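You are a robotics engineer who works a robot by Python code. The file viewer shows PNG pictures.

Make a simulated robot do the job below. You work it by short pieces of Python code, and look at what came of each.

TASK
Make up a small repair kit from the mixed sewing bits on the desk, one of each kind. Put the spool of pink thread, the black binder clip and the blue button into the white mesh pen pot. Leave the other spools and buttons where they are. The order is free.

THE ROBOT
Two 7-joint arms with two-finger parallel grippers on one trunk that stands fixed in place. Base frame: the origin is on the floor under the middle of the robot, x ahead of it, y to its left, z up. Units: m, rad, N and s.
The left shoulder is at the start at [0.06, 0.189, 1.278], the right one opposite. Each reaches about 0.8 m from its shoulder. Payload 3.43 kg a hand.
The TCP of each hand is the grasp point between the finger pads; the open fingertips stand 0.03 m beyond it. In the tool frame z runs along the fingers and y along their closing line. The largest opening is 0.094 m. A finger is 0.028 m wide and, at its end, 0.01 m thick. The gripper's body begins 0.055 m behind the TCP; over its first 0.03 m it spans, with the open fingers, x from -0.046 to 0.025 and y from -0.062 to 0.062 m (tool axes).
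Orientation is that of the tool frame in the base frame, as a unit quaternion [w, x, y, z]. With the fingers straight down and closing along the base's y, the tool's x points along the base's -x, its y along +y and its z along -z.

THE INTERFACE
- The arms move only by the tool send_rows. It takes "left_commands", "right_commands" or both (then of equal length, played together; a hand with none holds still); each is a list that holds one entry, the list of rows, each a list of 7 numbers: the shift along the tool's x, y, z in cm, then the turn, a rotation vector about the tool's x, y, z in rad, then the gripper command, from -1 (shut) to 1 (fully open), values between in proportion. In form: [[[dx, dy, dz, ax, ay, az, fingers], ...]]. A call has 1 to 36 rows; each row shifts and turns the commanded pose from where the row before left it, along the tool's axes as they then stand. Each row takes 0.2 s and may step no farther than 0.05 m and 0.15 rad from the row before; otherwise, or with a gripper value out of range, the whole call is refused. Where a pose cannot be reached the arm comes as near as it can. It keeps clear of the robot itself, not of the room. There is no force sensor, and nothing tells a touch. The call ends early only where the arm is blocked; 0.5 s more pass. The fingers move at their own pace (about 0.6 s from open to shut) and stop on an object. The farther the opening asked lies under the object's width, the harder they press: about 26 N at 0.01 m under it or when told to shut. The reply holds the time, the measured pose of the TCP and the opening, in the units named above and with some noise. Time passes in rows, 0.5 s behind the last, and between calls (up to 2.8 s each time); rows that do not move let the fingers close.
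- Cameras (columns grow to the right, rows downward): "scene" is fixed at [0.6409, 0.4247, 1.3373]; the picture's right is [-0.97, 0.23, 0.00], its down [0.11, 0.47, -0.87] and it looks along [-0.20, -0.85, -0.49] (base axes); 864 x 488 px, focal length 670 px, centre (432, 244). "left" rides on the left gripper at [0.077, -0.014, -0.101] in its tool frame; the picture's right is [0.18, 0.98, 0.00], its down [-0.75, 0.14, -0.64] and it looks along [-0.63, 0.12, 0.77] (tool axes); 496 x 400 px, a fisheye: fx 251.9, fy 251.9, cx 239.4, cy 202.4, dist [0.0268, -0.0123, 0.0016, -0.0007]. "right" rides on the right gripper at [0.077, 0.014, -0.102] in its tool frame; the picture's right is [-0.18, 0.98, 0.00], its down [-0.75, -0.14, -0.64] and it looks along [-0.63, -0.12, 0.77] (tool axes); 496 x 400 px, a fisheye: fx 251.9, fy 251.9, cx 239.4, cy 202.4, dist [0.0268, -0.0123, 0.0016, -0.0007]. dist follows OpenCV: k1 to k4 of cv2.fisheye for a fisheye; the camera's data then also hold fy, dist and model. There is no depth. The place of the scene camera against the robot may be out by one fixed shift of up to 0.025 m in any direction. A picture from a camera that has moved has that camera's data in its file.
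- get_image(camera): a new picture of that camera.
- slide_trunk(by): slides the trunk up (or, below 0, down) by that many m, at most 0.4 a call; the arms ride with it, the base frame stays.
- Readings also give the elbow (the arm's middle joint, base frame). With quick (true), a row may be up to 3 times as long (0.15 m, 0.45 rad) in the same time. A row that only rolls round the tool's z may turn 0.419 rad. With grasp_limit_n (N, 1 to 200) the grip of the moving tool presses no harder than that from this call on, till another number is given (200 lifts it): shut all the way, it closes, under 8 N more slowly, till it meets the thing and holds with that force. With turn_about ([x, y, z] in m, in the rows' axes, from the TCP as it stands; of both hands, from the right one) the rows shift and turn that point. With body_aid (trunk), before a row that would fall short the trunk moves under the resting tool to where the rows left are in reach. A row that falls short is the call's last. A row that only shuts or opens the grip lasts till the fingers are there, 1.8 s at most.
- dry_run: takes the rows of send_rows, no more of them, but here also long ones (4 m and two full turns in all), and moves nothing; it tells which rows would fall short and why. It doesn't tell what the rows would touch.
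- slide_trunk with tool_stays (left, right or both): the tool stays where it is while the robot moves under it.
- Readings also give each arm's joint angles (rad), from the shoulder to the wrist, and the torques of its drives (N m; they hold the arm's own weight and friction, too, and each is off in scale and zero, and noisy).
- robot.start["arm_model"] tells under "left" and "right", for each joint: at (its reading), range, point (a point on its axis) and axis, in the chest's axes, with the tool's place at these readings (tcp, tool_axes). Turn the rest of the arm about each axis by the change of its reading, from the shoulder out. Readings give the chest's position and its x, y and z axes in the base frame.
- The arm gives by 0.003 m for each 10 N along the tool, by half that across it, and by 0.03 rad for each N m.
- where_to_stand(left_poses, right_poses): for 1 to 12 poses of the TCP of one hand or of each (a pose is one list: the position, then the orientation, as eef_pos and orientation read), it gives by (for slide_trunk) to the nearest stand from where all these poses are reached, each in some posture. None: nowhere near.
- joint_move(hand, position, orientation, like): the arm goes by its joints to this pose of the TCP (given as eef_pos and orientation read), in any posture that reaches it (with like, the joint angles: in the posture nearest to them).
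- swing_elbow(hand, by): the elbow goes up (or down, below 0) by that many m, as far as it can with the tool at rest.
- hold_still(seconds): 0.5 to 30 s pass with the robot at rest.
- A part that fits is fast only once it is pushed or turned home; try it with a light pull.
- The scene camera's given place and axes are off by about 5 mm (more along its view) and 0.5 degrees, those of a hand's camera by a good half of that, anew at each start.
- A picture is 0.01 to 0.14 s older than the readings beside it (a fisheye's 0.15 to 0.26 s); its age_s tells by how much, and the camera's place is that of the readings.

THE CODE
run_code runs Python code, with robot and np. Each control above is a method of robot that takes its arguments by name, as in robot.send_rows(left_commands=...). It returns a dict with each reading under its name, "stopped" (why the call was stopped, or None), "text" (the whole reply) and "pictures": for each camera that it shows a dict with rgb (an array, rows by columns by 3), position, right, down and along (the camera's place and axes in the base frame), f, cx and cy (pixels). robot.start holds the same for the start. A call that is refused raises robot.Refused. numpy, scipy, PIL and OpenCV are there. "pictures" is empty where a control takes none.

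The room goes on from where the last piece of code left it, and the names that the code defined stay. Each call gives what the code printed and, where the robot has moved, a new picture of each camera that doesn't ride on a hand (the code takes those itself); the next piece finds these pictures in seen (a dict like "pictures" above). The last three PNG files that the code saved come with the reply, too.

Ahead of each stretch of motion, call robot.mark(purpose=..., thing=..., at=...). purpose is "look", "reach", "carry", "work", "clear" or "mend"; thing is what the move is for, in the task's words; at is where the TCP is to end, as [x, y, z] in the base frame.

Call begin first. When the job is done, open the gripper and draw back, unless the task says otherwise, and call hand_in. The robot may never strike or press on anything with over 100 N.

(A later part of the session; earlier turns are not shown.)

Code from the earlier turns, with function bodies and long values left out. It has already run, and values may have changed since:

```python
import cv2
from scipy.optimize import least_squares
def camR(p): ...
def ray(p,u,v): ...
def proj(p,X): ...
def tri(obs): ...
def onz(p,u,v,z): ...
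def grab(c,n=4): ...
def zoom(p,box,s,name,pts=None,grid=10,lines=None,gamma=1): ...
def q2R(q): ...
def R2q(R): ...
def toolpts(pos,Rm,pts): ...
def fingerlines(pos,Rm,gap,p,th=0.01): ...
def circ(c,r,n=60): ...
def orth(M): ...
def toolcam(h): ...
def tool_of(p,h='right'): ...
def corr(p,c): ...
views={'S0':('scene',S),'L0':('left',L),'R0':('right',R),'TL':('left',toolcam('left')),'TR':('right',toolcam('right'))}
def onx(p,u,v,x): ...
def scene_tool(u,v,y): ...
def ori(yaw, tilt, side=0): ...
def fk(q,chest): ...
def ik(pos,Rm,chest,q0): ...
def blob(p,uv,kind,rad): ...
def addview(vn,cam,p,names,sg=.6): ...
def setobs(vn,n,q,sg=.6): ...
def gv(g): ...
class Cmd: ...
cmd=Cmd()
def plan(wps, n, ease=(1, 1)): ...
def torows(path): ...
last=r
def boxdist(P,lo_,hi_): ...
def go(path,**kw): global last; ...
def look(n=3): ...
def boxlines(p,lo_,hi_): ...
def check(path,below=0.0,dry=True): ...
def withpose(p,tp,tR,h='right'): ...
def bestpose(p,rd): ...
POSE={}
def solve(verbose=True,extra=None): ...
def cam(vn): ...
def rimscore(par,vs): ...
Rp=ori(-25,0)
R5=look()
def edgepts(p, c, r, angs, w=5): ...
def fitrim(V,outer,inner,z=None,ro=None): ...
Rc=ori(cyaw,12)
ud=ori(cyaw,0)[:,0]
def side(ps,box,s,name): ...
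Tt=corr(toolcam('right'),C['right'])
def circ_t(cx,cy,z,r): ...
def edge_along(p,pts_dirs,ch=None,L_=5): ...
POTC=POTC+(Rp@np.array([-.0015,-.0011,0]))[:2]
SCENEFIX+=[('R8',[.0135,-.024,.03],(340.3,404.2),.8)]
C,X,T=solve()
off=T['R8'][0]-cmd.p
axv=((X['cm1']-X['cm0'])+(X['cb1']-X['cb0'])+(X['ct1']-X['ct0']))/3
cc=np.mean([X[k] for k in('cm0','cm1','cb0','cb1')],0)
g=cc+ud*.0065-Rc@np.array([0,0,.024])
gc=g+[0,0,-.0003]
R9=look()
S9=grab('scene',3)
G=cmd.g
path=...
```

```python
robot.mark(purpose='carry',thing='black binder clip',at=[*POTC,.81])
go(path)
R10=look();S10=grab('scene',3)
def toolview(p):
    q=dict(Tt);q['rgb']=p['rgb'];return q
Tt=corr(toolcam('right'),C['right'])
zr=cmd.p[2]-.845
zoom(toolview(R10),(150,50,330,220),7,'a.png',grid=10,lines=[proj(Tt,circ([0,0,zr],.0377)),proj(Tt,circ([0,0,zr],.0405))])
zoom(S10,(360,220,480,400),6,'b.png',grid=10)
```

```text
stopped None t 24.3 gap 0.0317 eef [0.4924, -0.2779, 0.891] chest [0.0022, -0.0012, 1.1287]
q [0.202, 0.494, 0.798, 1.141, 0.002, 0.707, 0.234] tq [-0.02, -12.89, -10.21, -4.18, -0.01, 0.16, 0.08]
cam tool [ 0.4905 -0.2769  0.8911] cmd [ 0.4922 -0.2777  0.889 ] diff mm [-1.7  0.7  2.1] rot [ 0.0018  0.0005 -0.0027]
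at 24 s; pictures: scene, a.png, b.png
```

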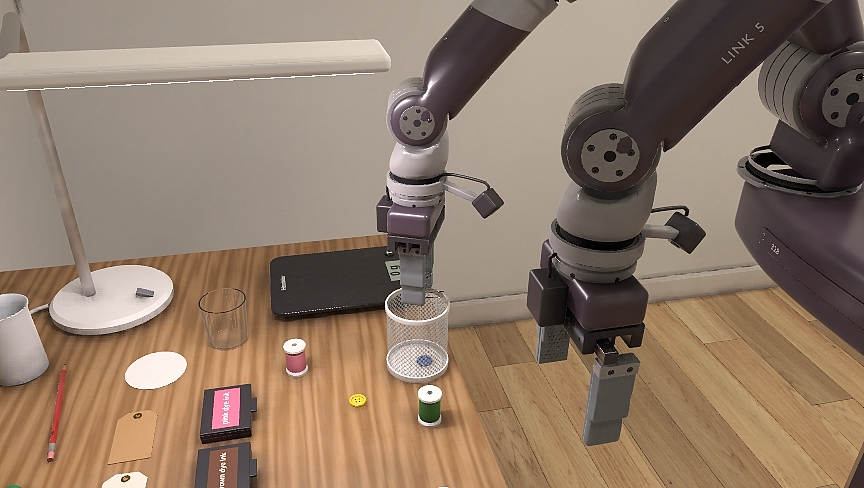

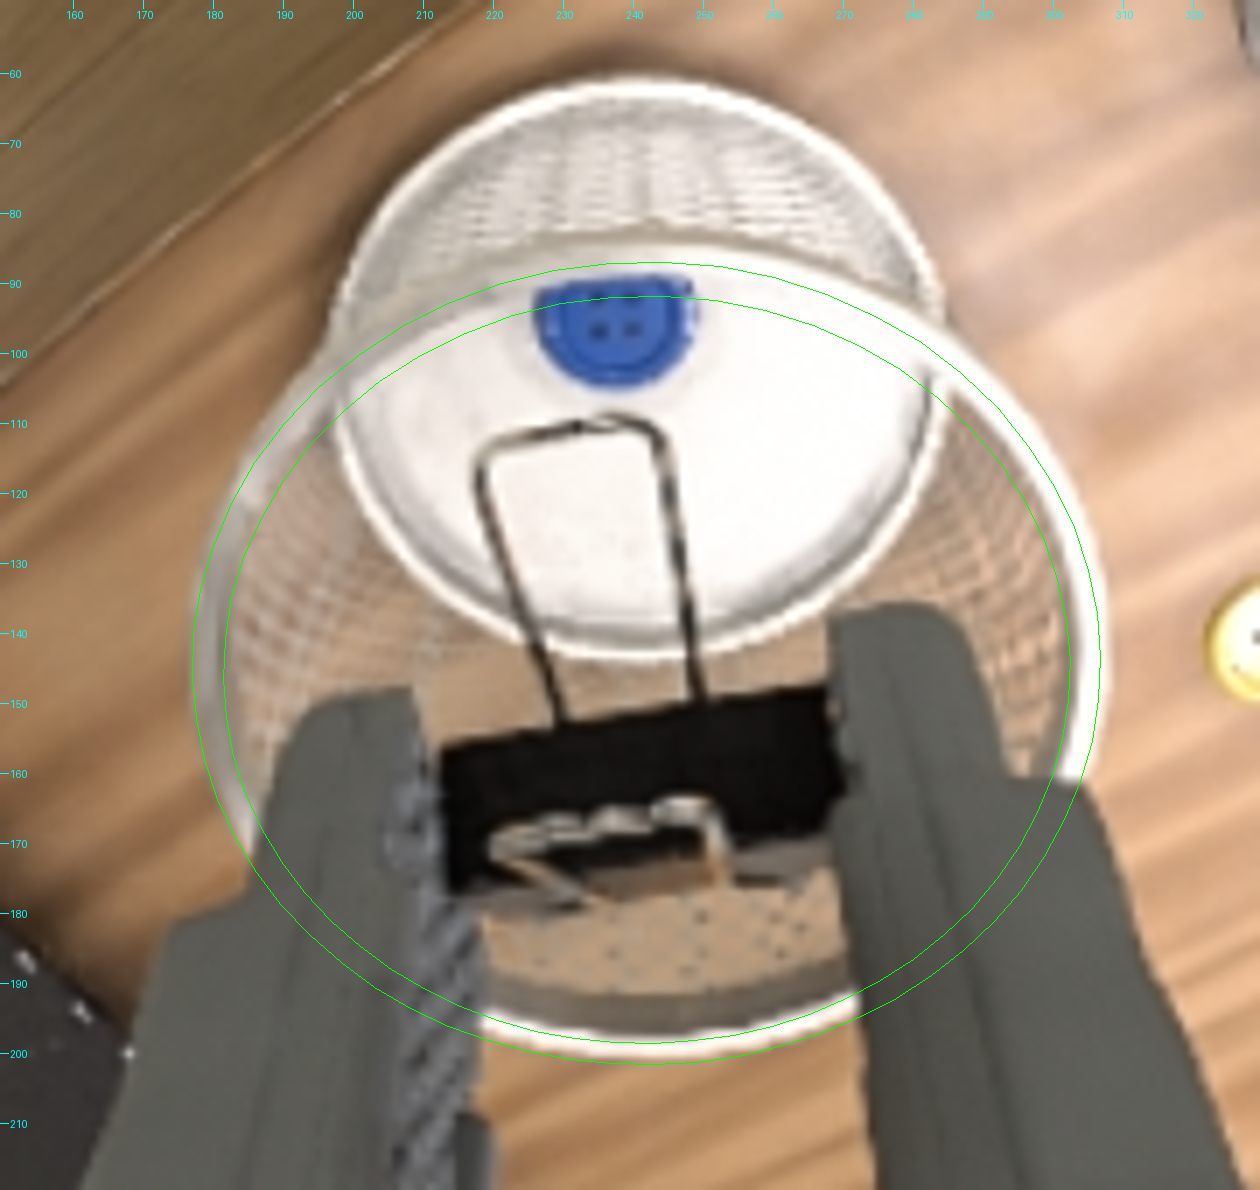

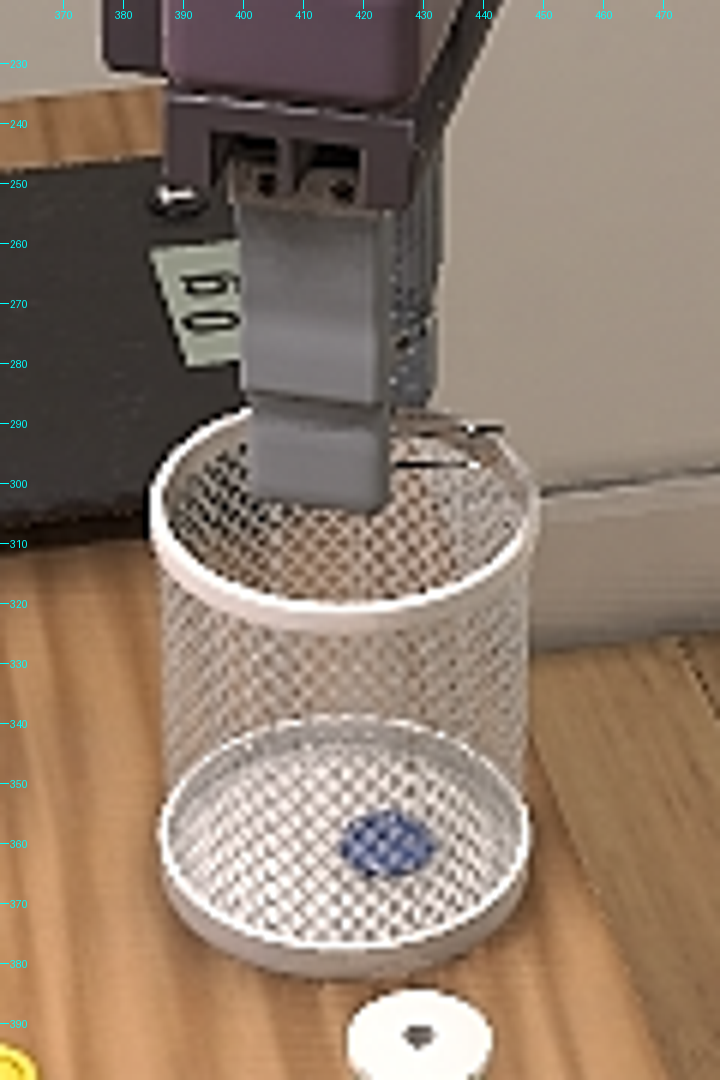

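```python
def rimfit(p,z0,outer,inner):
    O=edge_along(p,outer,L_=2);I=edge_along(p,inner,L_=2)
    def f(x): return [(np.linalg.norm(onz(Tt,u,v,x[2])[:2]-x[:2])-.0377)/.0003 for u,v in I]+[(np.linalg.norm(onz(Tt,u,v,x[2]+.0007)[:2]-x[:2])-.0407)/.0003 for u,v in O]+[(x[2]-z0)/.0015]
    o=least_squares(f,[0,0,z0],x_scale=.001);print(o.x.round(4),o.fun.round(1));return o.x
c10=rimfit(R10,.0455,[((176.7,145),(1,0)),((308,143),(1,0)),((243,200.7),(0,1)),((298,113.5),(.8,-.6)),((225,199),(0,1)),((265,197.5),(0,1))],[((303,143),(1,0)),((243,197),(0,1)),((237,89.3),(0,1))])
c5=rimfit(R5,.040,[((169.3,146),(1,0)),((303.8,143),(1,0)),((237,203.8),(0,1)),((289,107.5),(.8,-.6))],[((299,143),(1,0)),((238,200),(0,1))])
```

```text
[0.0016 0.0006 0.0431] [ 0.3  0.3  0.6 -0.2 -0.1 -0.4 -0.   0.8 -0.1 -1.6]
[ 0.0024 -0.0029  0.0393] [ 1.1 -1.1  0.3 -0.3  0.9 -0.6 -0.5]
at 24 s; pictures: none, as the robot has not moved
```

```python
base=cmd.p.copy()
def tp(dx,dy,dz): return base+Rp@np.array([dx,dy,dz])
path=plan([(tp(.0003,.0008,.015),Rp,G),(tp(.0003,.0012,.049),Rp,G)],5)
go(path)
R11=look();S11=grab('scene',3)
zr=c10[2]-.049
zoom(toolview(R11),(130,60,360,260),6,'a.png',grid=10,lines=[proj(Tt,circ([0,0,zr],.0377)),proj(Tt,circ([0,0,zr],.0405))])
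side([S10,S11],(375,280,460,392),7,'b.png')
```

```text
stopped None t 25.6 gap 0.0317 eef [0.4932, -0.2786, 0.8398] chest [0.0024, -0.0013, 1.1287]
q [0.202, 0.616, 0.819, 1.086, 0.002, 0.62, 0.236] tq [0.02, -14.03, -9.83, -3.4, -0.06, 0.06, 0.04]
cam tool [ 0.491  -0.2764  0.8392] cmd [ 0.4924 -0.2764  0.84  ] diff mm [-1.4  0.1 -0.8] rot [-0.0001  0.0011 -0.0021]
at 26 s; pictures: scene, a.png, b.png
```

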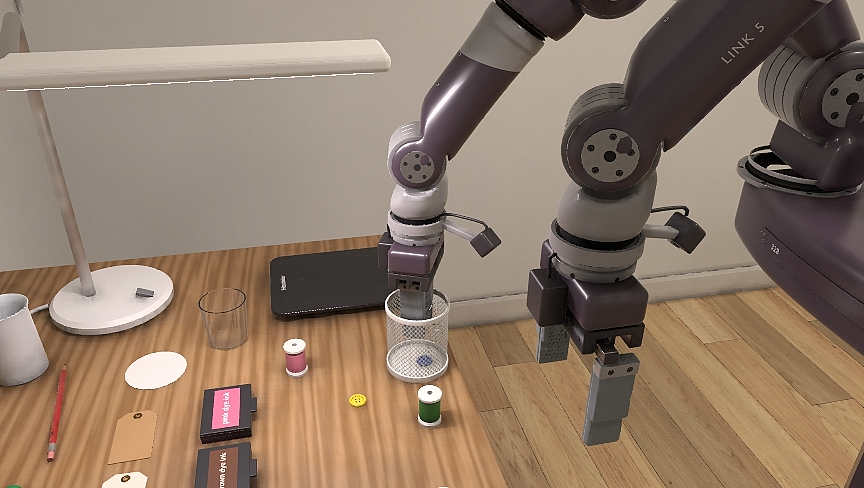

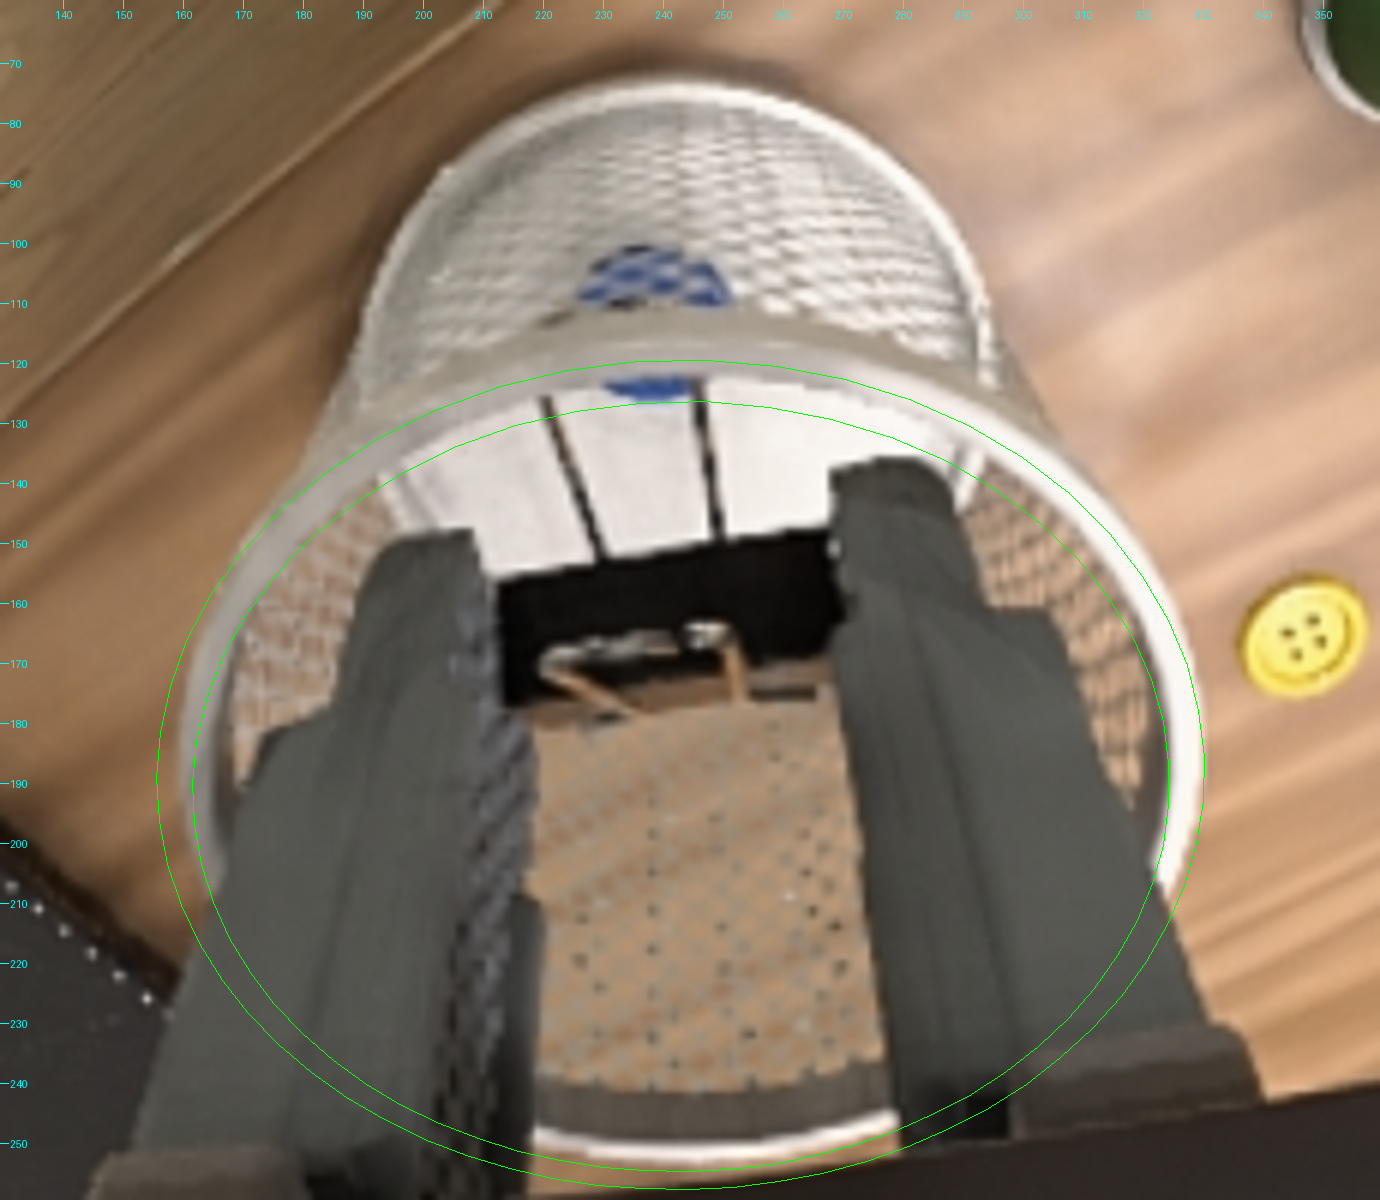

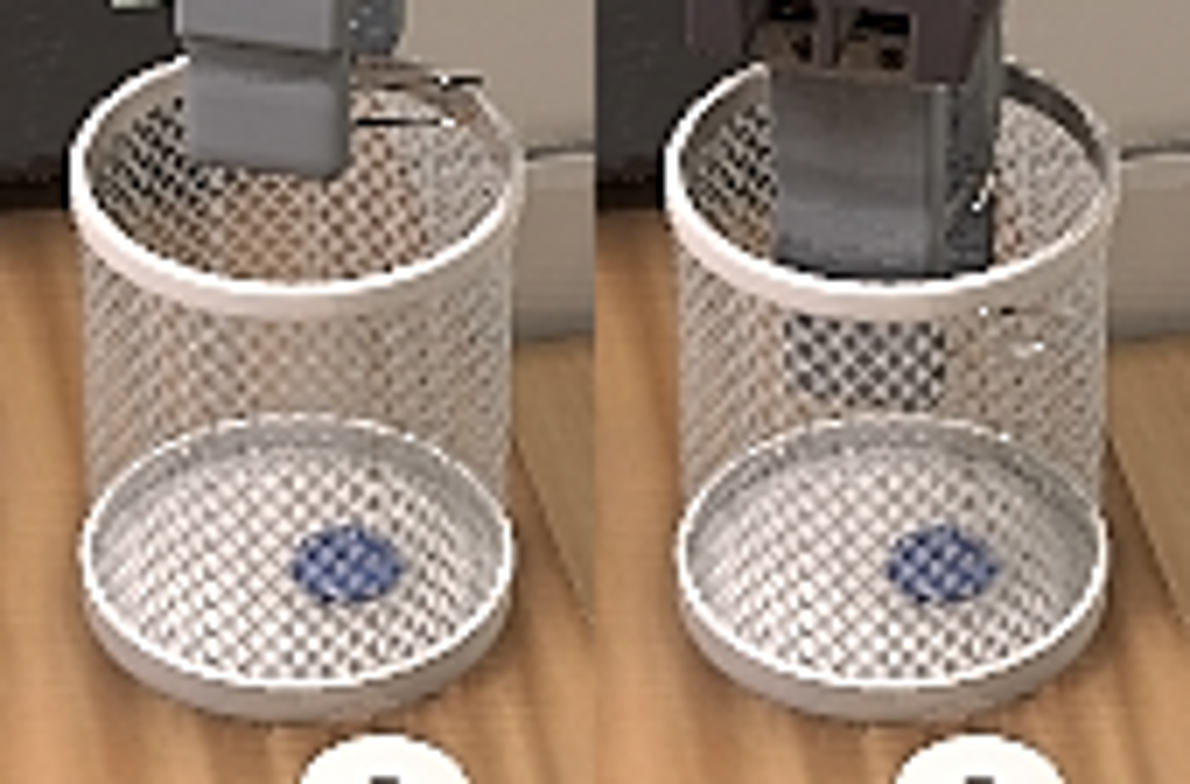

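```python
c11=rimfit(R11,-.004,[((159.3,185),(1,0)),((330.3,186),(1,0)),((243,253),(0,1)),((319,148),(.8,-.6)),((225,251.5),(0,1)),((270,249),(0,1))],[((324.3,186),(1,0)),((243,249.3),(0,1)),((237,122.5),(0,1))])
print(np.abs(S11['rgb'].astype(int)-S10['rgb'])[368:385,385:450].mean())
```

```text
[ 0.0002  0.0007 -0.0027] [ 0.6  0.9  0.6 -1.3  0.4  3.  -0.6  0.1 -4.2  0.8]
1.5613876319758673
at 26 s; pictures: none, as the robot has not moved
```

```python
path=plan([(tp(.0003,.0021,.0845),Rp,G)],4)
go(path)
R12=look();S12=grab('scene',3)
zr=c11[2]-.0355
zoom(toolview(R12),(120,60,375,275),5,'a.png',grid=10,lines=[proj(Tt,circ([0,0,zr],.0377)),proj(Tt,circ([0,0,zr],.0405))])
dmove=np.abs(S12['rgb'].astype(int)-S10['rgb'])[375:385,395:440].mean();print(dmove)
if last['stopped'] is None and abs(last['right_eef_pos'][2]-cmd.p[2])<.004:
    robot.mark(purpose='clear',thing='black binder clip',at=cmd.p.tolist())
    g2=gv(.0352)
    go([(cmd.p.copy(),Rp,g2)]*2)
    R13=look();S13=grab('scene',3)
    zoom(toolview(R13),(120,60,375,275),5,'b.png',grid=10,lines=[proj(Tt,circ([0,0,zr],.0377)),proj(Tt,circ([0,0,zr],.0405))])
    side([S10,S12,S13],(375,280,460,392),6,'c.png')
```

```text
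stopped None t 26.9 gap 0.0317 eef [0.4923, -0.2748, 0.8047] chest [0.0024, -0.0013, 1.1287]
q [0.195, 0.712, 0.824, 1.038, 0.0, 0.565, 0.243] tq [0.51, -13.32, -9.53, -3.7, -0.01, 0.06, -0.01]
cam tool [ 0.4913 -0.2743  0.8045] cmd [ 0.4928 -0.2756  0.8045] diff mm [-1.5  1.4  0. ] rot [ 0.0005 -0.0004 -0.0026]
10.318518518518518
stopped None t 27.5 gap 0.033 eef [0.4917, -0.275, 0.8042] chest [0.0024, -0.0013, 1.1287]
q [0.199, 0.717, 0.822, 1.035, 0.005, 0.569, 0.237] tq [0.14, -13.97, -9.69, -3.5, 0.03, 0.16, 0.01]
cam tool [ 0.49   -0.2748  0.8037] cmd [ 0.4928 -0.2756  0.8045] diff mm [-2.8  0.8 -0.8] rot [ 0.0037  0.0012 -0.0035]
at 28 s; pictures: scene, a.png, b.png, c.png
```

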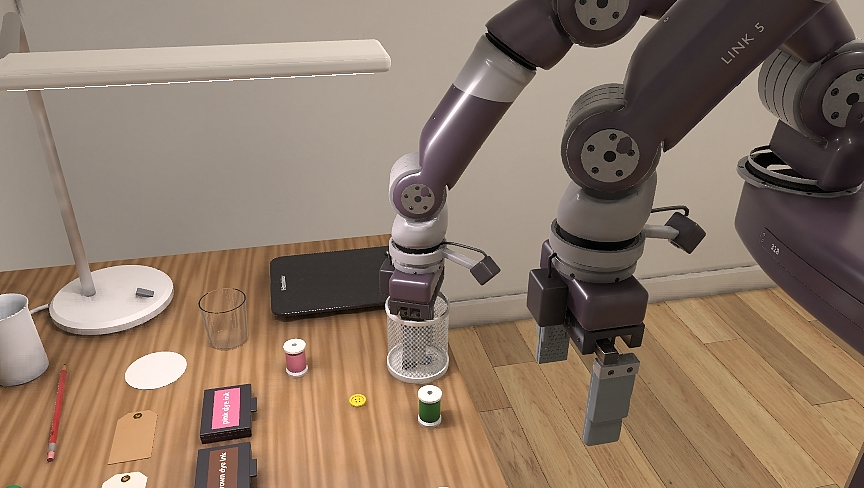

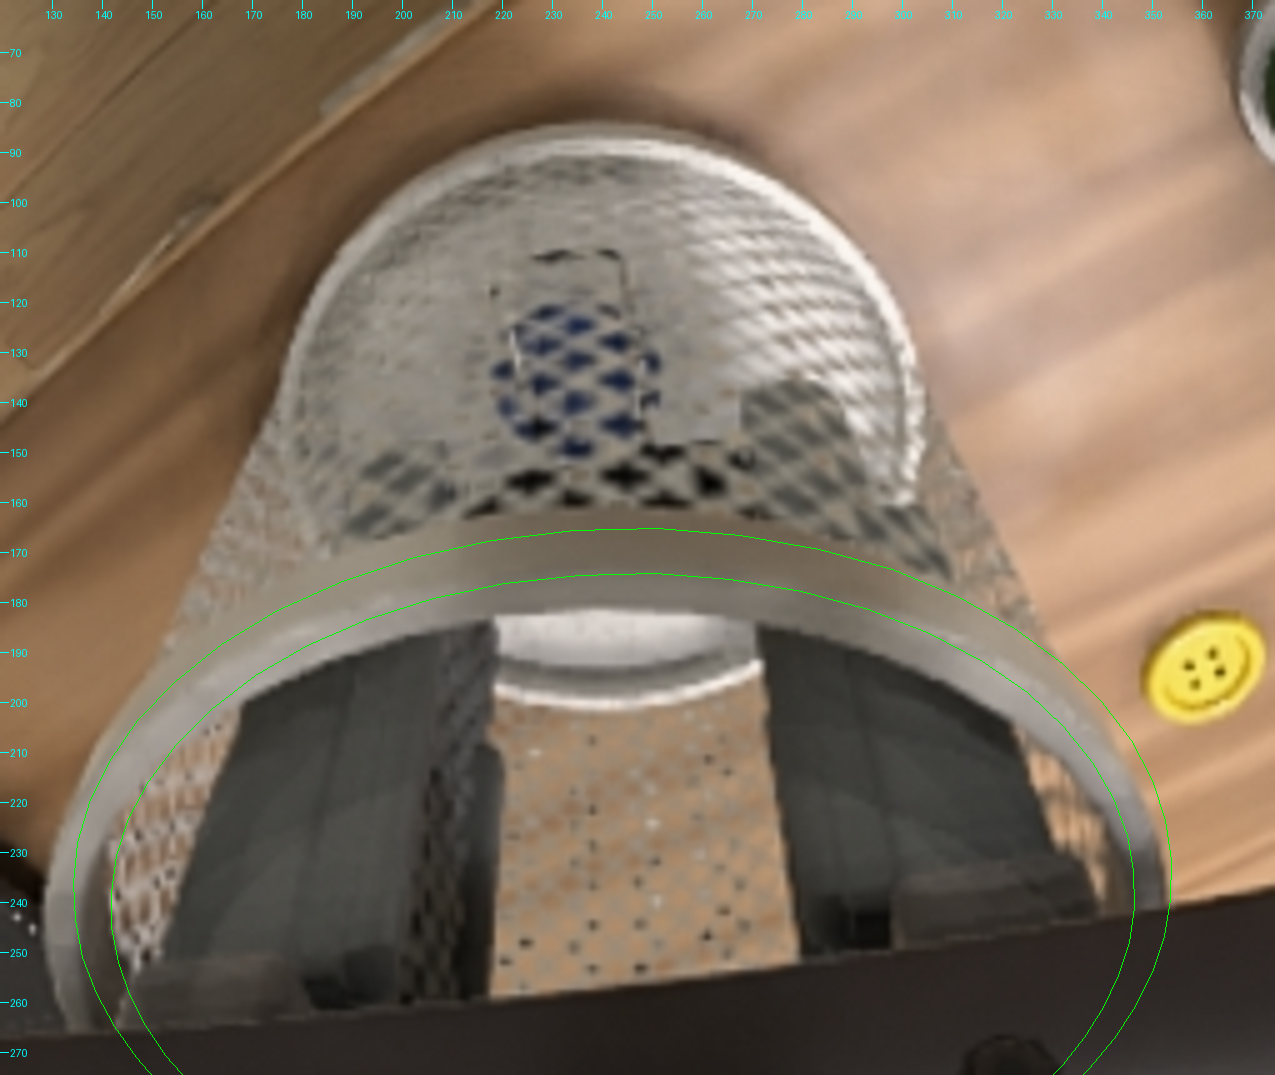

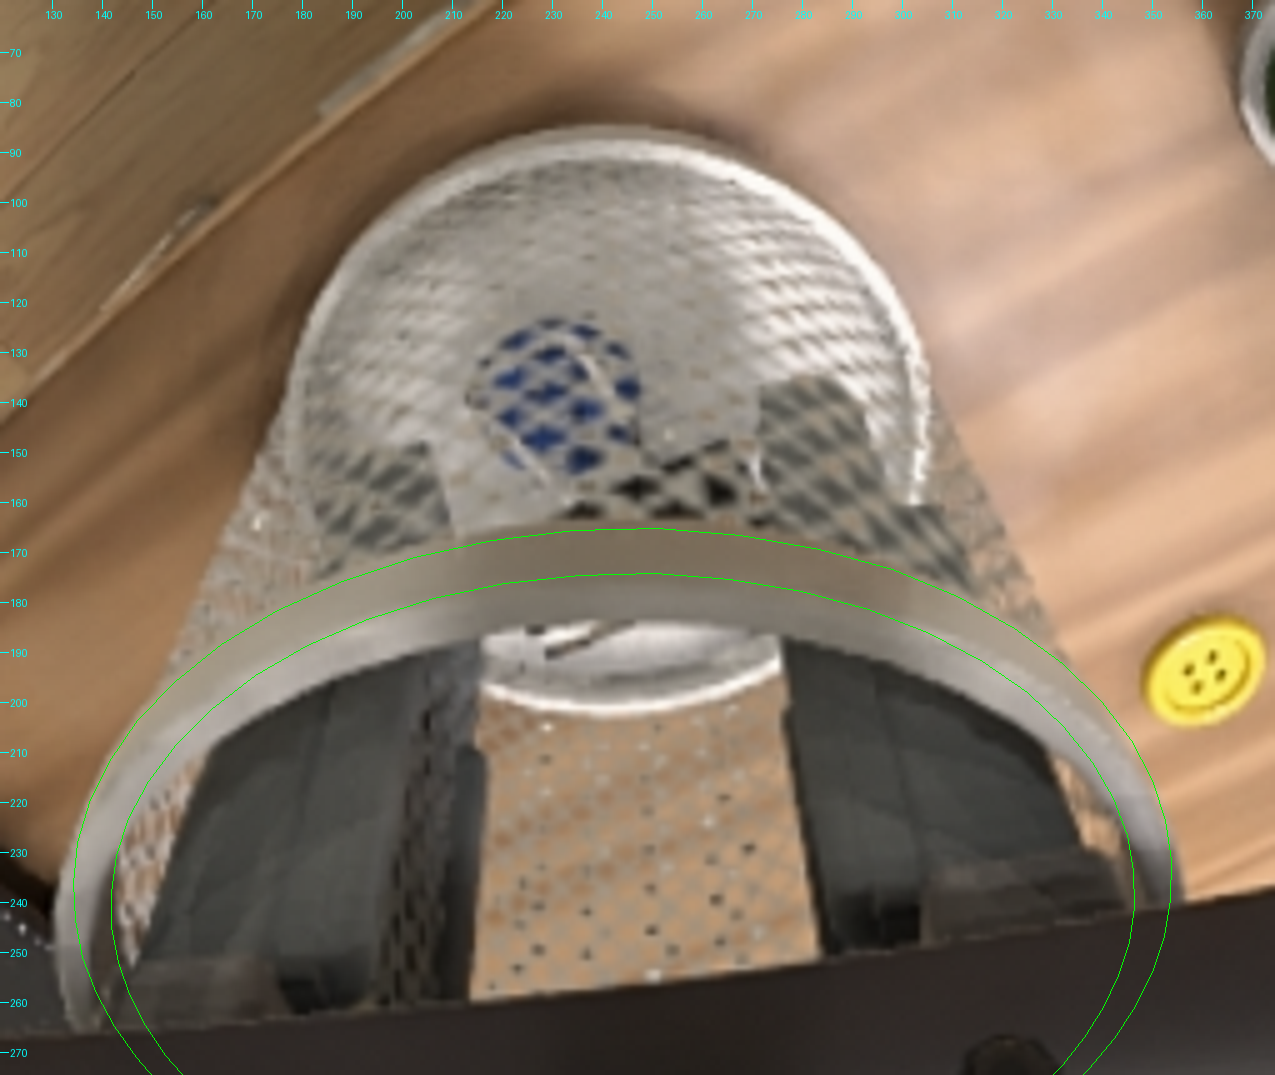

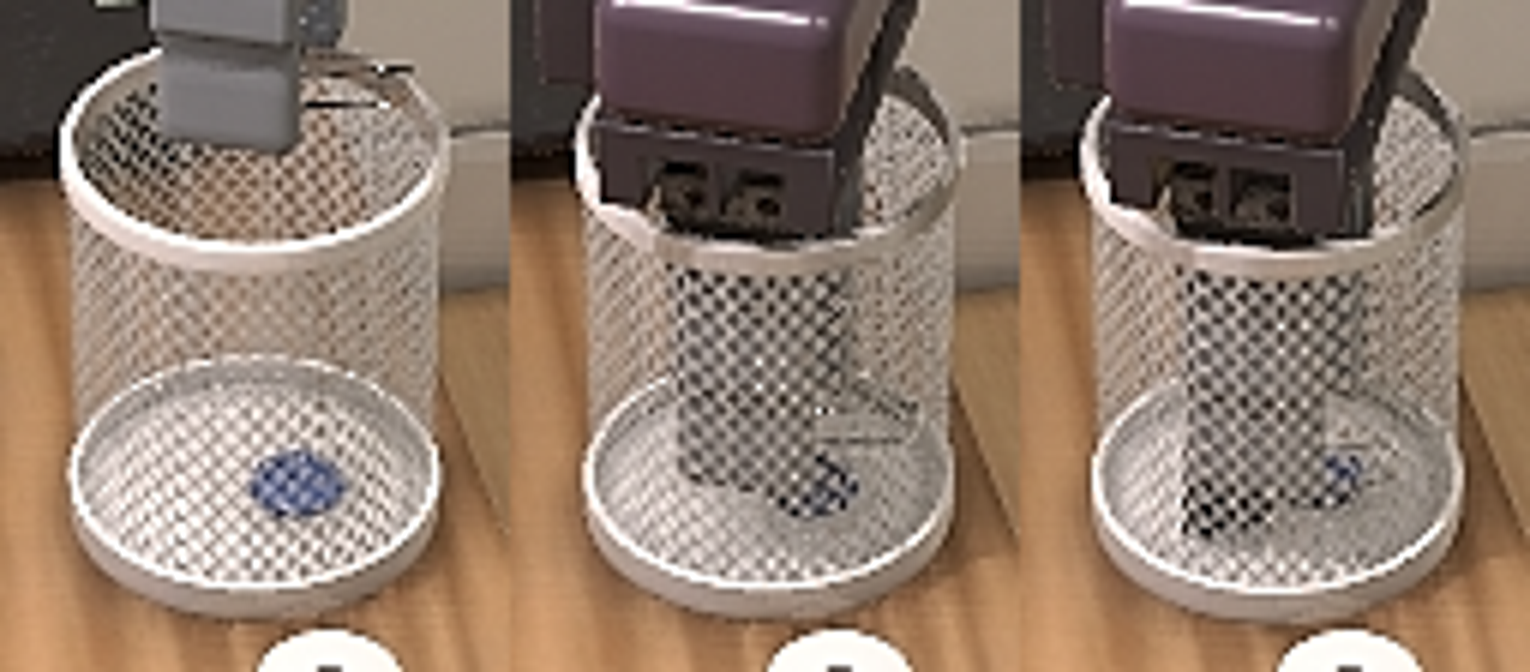

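```python
HELD=None;LOAD=[]
Rs=ori(-25,10)
sp=X['pink']+np.array([.001,0,.001])
gs=sp-Rs@np.array([0,0,.008])
print(gs)
g3=gv(.028)
here=cmd.p.copy();POT=(here+Rp@np.array([-.001,-.0005,0]))[:2]
g_old=cmd.g;cmd.g=g3
path=[(here,Rp,g3)]+plan([([*here[:2],.85],Rp,g3),([*(here[:2]+[.003,0]),.882],ori(-25,1),g3),([.53,-.281,.897],ori(-25,6),gv(.032)),([.585,-.289,.887],ori(-25,11),gv(.042)),([.625,-.293,.858],ori(-25,11),gv(.046)),(gs+[-.004,.001,.034],Rs,gv(.046))],15)
cmd.g=g_old
check(path)
```

```text
[ 0.64838854 -0.29491609  0.80065467]
x y z ikerr lamp pot q6 q4
[[ 0.493 -0.276  0.804  0.     0.085  0.005  0.573  1.026]
 [ 0.493 -0.276  0.809  0.     0.083  0.006  0.579  1.034]
 [ 0.493 -0.276  0.822  0.     0.079  0.006  0.595  1.054]
 [ 0.493 -0.276  0.84   0.     0.071  0.006  0.622  1.082]
 [ 0.493 -0.276  0.862  0.     0.061  0.009  0.654  1.112]
 [ 0.496 -0.276  0.882  0.     0.052  0.009  0.674  1.135]
 [ 0.513 -0.278  0.894  0.     0.04   0.017  0.669  1.11 ]
 [ 0.535 -0.282  0.897  0.     0.031  0.02   0.66   1.055]
 [ 0.557 -0.285  0.894  0.     0.025  0.019  0.649  0.994]
 [ 0.578 -0.288  0.889  0.     0.02   0.033  0.656  0.921]
 [ 0.597 -0.29   0.882  0.     0.017  0.049  0.699  0.834]
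 [ 0.614 -0.292  0.869  0.     0.019  0.062  0.739  0.744]
 [ 0.627 -0.293  0.856  0.     0.024  0.072  0.777  0.662]
 [ 0.637 -0.294  0.845  0.     0.03   0.074  0.821  0.592]
 [ 0.643 -0.294  0.837  0.     0.036  0.068  0.856  0.542]
 [ 0.644 -0.294  0.835  0.     0.038  0.066  0.869  0.525]]
maxstep 2.3173413750252845 0.0506506268363957
every row is in reach
at 28 s; pictures: scene
```

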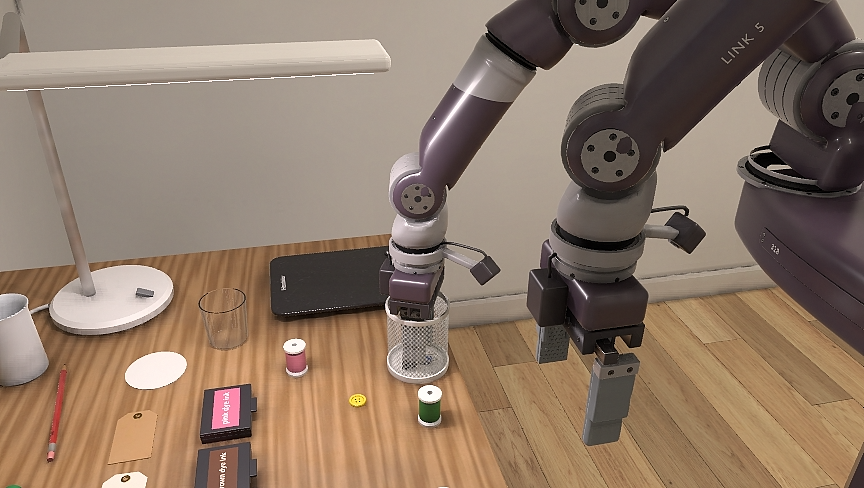

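```python
g_old=cmd.g;cmd.g=g3
path=[(here,Rp,g3)]+plan([([*here[:2],.85],Rp,g3),([*(here[:2]+[.003,0]),.882],ori(-25,1),g3),([.53,-.284,.896],ori(-25,6),gv(.032)),([.585,-.295,.881],ori(-25,11),gv(.042)),([.625,-.296,.854],ori(-25,11),gv(.046)),(gs+[-.004,.001,.034],Rs,gv(.046))],15)
cmd.g=g_old
check(path,dry=False)
robot.mark(purpose='reach',thing='spool of pink thread',at=gs.tolist())
go(path)
R14=look();S14=grab('scene',3)
POSE['R14']=(*bestpose(R14,last),'right');views['R14']=('right',R14)
V=corr(withpose(R14,*POSE['R14'][:2]),C['right'])
zoom(R14,(0,0,400,260),3,'a.png',grid=20,pts=[proj(V,X[n]) for n in ('pink','yellow','green')])
zoom(S14,(270,275,460,420),7,'b.png',grid=10,lines=fingerlines(*POSE['R14'][:2],.046,corr(S14,C['scene']),th=.0085))
```

```text
x y z ikerr lamp pot q6 q4
[[ 0.493 -0.276  0.804  0.     0.085  0.005  0.573  1.026]
 [ 0.493 -0.276  0.809  0.     0.083  0.006  0.579  1.034]
 [ 0.493 -0.276  0.821  0.     0.079  0.006  0.595  1.054]
 [ 0.493 -0.276  0.84   0.     0.071  0.006  0.622  1.082]
 [ 0.493 -0.276  0.862  0.     0.062  0.009  0.654  1.111]
 [ 0.496 -0.276  0.882  0.     0.052  0.009  0.673  1.134]
 [ 0.512 -0.279  0.892  0.     0.042  0.017  0.669  1.111]
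 [ 0.534 -0.285  0.896  0.     0.033  0.018  0.66   1.056]
 [ 0.554 -0.29   0.892  0.     0.029  0.018  0.647  0.995]
 [ 0.575 -0.294  0.885  0.     0.026  0.032  0.647  0.924]
 [ 0.594 -0.295  0.877  0.     0.023  0.047  0.684  0.839]
 [ 0.611 -0.296  0.865  0.     0.023  0.061  0.727  0.749]
 [ 0.626 -0.296  0.854  0.     0.027  0.071  0.768  0.667]
 [ 0.636 -0.295  0.844  0.     0.032  0.072  0.815  0.595]
 [ 0.642 -0.294  0.837  0.     0.036  0.068  0.854  0.543]
 [ 0.644 -0.294  0.835  0.     0.038  0.066  0.869  0.525]]
maxstep 2.333837035286925 0.05066054644092631
stopped None t 31.1 gap 0.0458 eef [0.6436, -0.2939, 0.8349] chest [0.0033, -0.0005, 1.1291]
q [0.159, 1.215, 0.36, 0.543, -0.07, 0.853, 0.323] tq [0.4, -18.29, -11.06, -4.51, -0.05, -0.15, 0.0]
cam tool [ 0.6444 -0.294   0.8347] cmd [ 0.6444 -0.2939  0.8347] diff mm [ 0.  -0.1  0. ] rot [-0.0052 -0.0013 -0.0047]
at 31 s; pictures: scene, a.png, b.png
```

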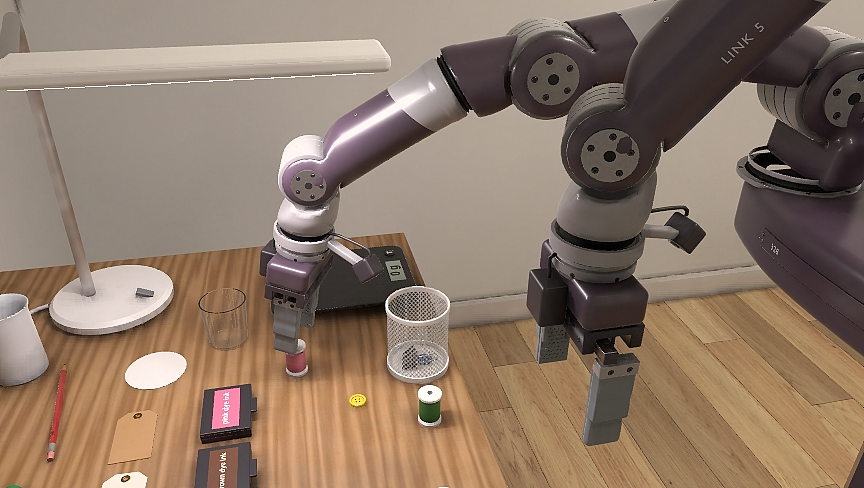

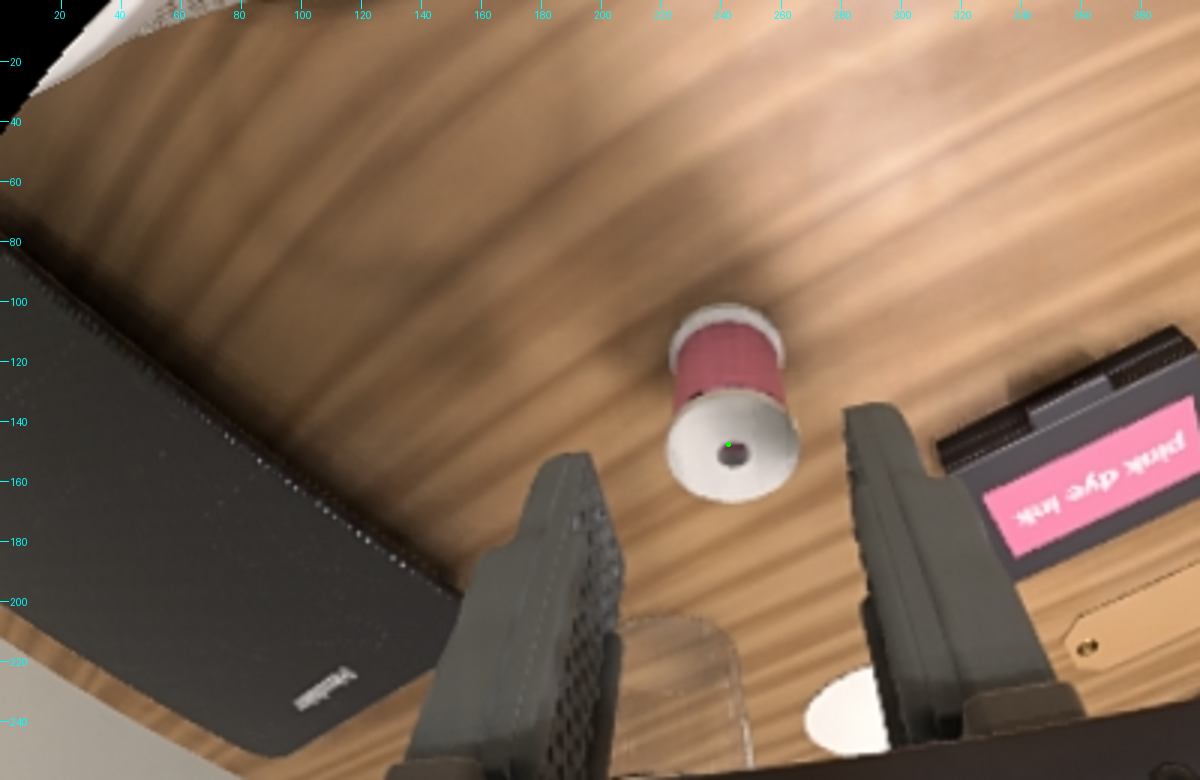

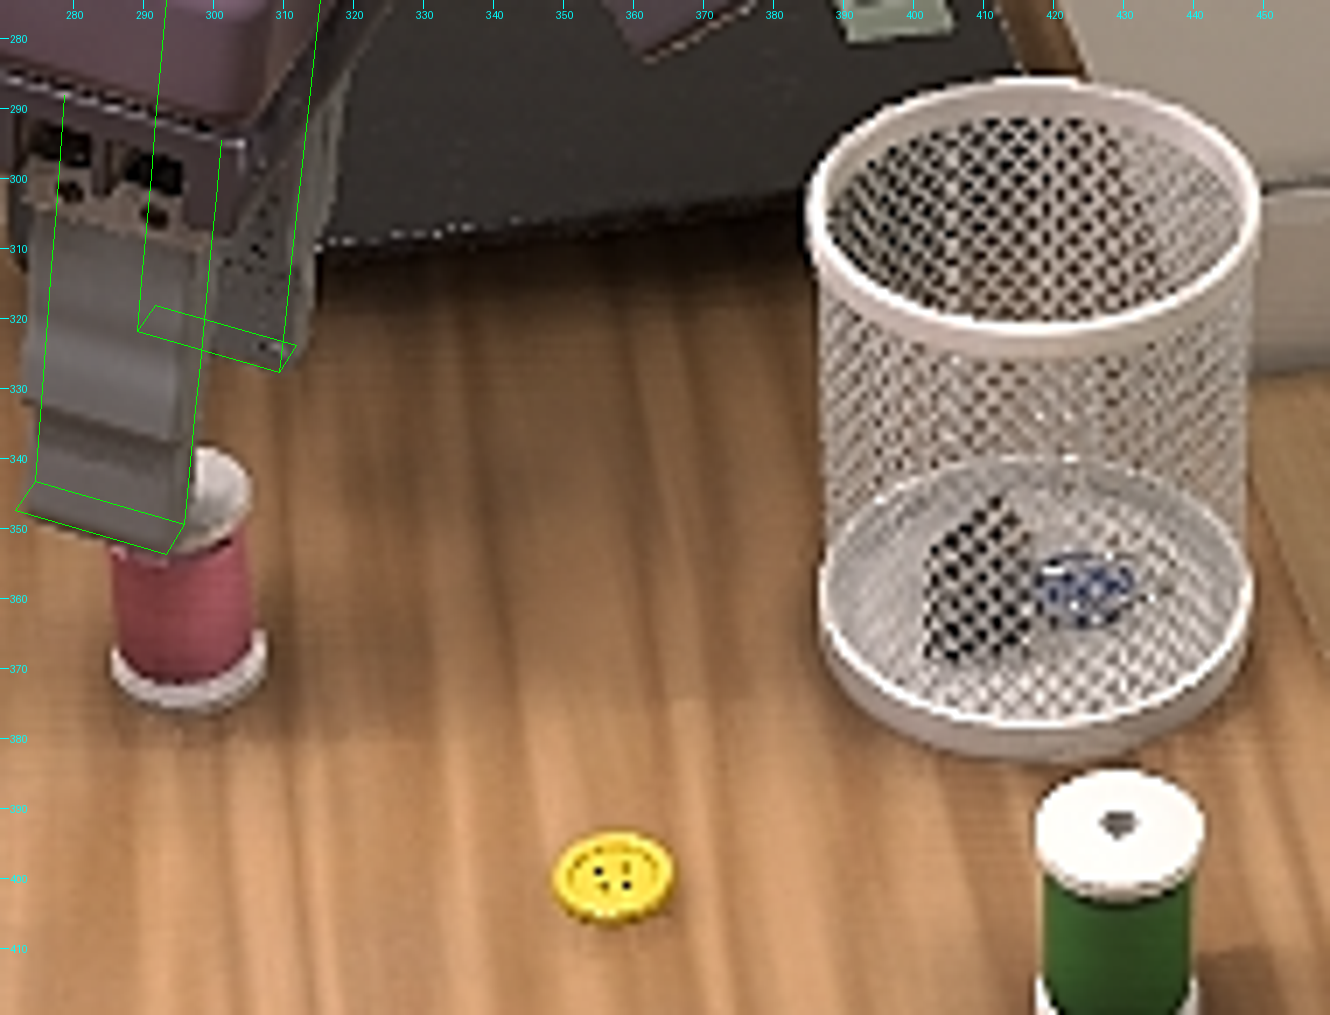

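```python
setobs('R14','pink',(243.7,150.5),.5)
SCENEFIX+=[('R14',[.0135,-.023,.03],(309.2,327.5),.8)]
C,X,T=solve(False)
off=T['R14'][0]-cmd.p;print(X['pink'],off,T['R14'][1].T@(X['pink']-T['R14'][0]))
V=cam('R14');print('dia',np.linalg.norm(onz(V,221.3,149,X['pink'][2])-onz(V,265.7,148,X['pink'][2])))
Sc=cam('S0');S14=grab('scene',8)
for u,v,z in [(401.5,368.5,.753),(402,353,.753),(416.5,366,.754),(412.5,344.5,.766),(436,360,.756),(423.5,358.8,.755)]: print(onz(Sc,u,v,z).round(4))
a=dict(S14);a['rgb']=cv2.GaussianBlur(S14['rgb'],(0,0),1.0)
side([S14,a],(385,320,450,385),11,'a.png')
zoom(R14,(205,90,285,175),10,'b.png',grid=10)
```

```text
[ 0.64922933 -0.29554783  0.79209502] [-0.00102184 -0.00009718 -0.00058808] [0.00147058 0.00122388 0.04236364]
dia 0.026945610544180893
[ 0.5151 -0.2644  0.753 ]
[ 0.5084 -0.2959  0.753 ]
[ 0.4952 -0.2639  0.754 ]
[ 0.4942 -0.2945  0.766 ]
[ 0.4679 -0.2679  0.756 ]
[ 0.4833 -0.2752  0.755 ]
at 31 s; pictures: a.png, b.png
```

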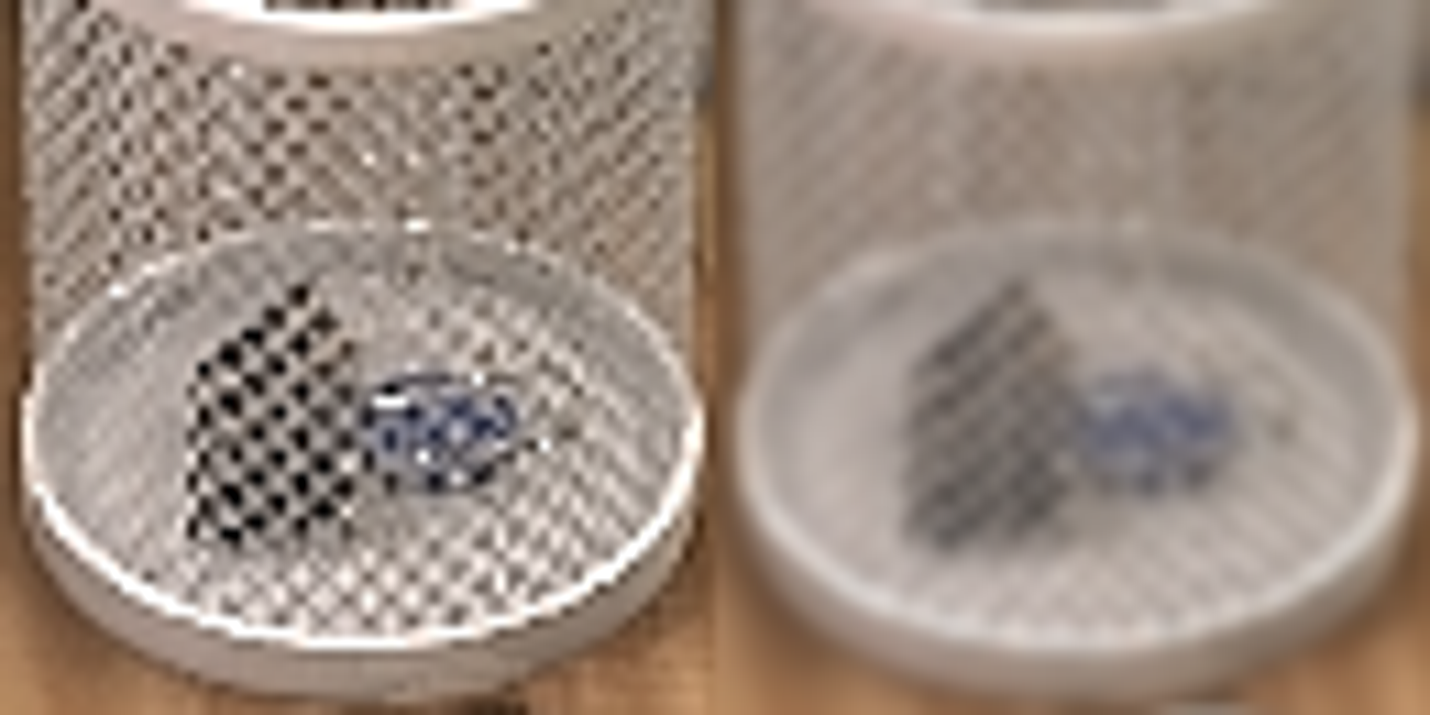

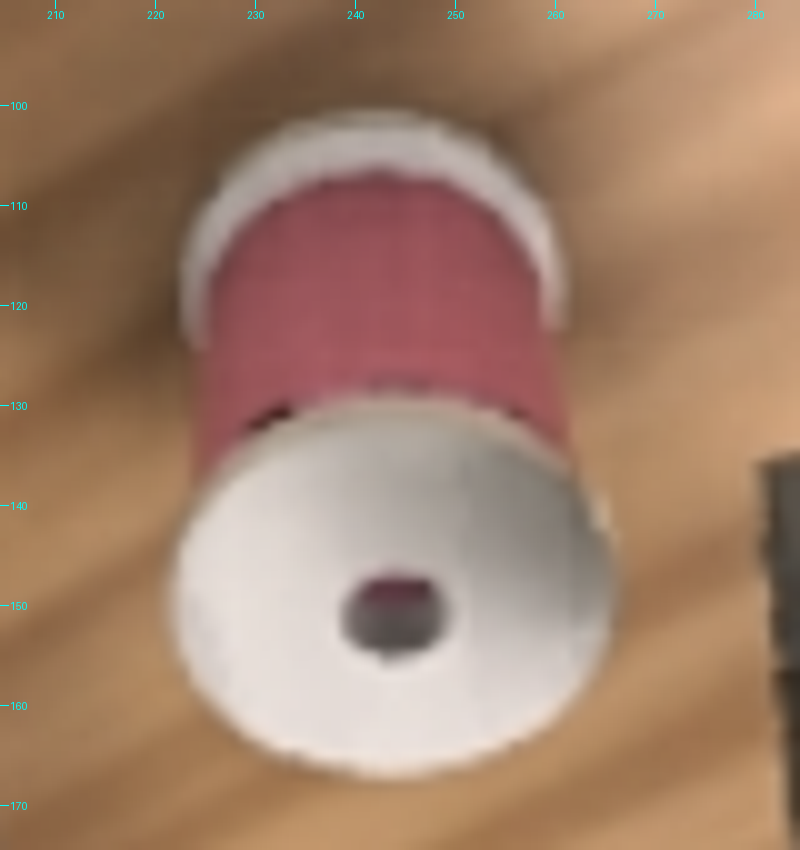

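```python
gs=X['pink']-Rs@np.array([-.002,0,.011])-off;print(gs)
path=plan([(gs,Rs,gv(.044))],4)+[(gs,Rs,gv(.035)),(gs,Rs,gv(.016))]
check(path,dry=False)
robot.mark(purpose='reach',thing='spool of pink thread',at=gs.tolist())
go(path,grasp_limit_n=14)
R15=look();S15=grab('scene',3)
zoom(R15,(160,80,330,230),7,'a.png',grid=10,gamma=.8)
zoom(S15,(255,300,345,390),9,'b.png',grid=10,gamma=.8)
```

```text
[ 0.64673492 -0.293811    0.80316869]
x y z ikerr lamp pot q6 q4
[[ 0.645 -0.294  0.828  0.     0.042  0.06   0.862  0.516]
 [ 0.646 -0.294  0.818  0.     0.05   0.051  0.86   0.496]
 [ 0.646 -0.294  0.808  0.     0.057  0.043  0.861  0.473]
 [ 0.647 -0.294  0.803  0.     0.061  0.038  0.862  0.461]
 [ 0.647 -0.294  0.803  0.     0.061  0.038  0.862  0.461]
 [ 0.647 -0.294  0.803  0.     0.061  0.038  0.862  0.461]]
maxstep 0.9747487135968858 5.4701708448774586e-17
stopped None t 33.6 gap 0.0267 eef [0.647, -0.2929, 0.8037] chest [0.0032, -0.0005, 1.1291]
q [0.161, 1.34, 0.304, 0.476, -0.065, 0.85, 0.319] tq [0.53, -16.89, -10.71, -5.1, -0.04, 0.04, 0.03]
cam tool [ 0.6456 -0.2936  0.8036] cmd [ 0.6467 -0.2938  0.8032] diff mm [-1.1  0.3  0.4] rot [-0.0002 -0.0006 -0.0055]
at 34 s; pictures: scene, a.png, b.png
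```

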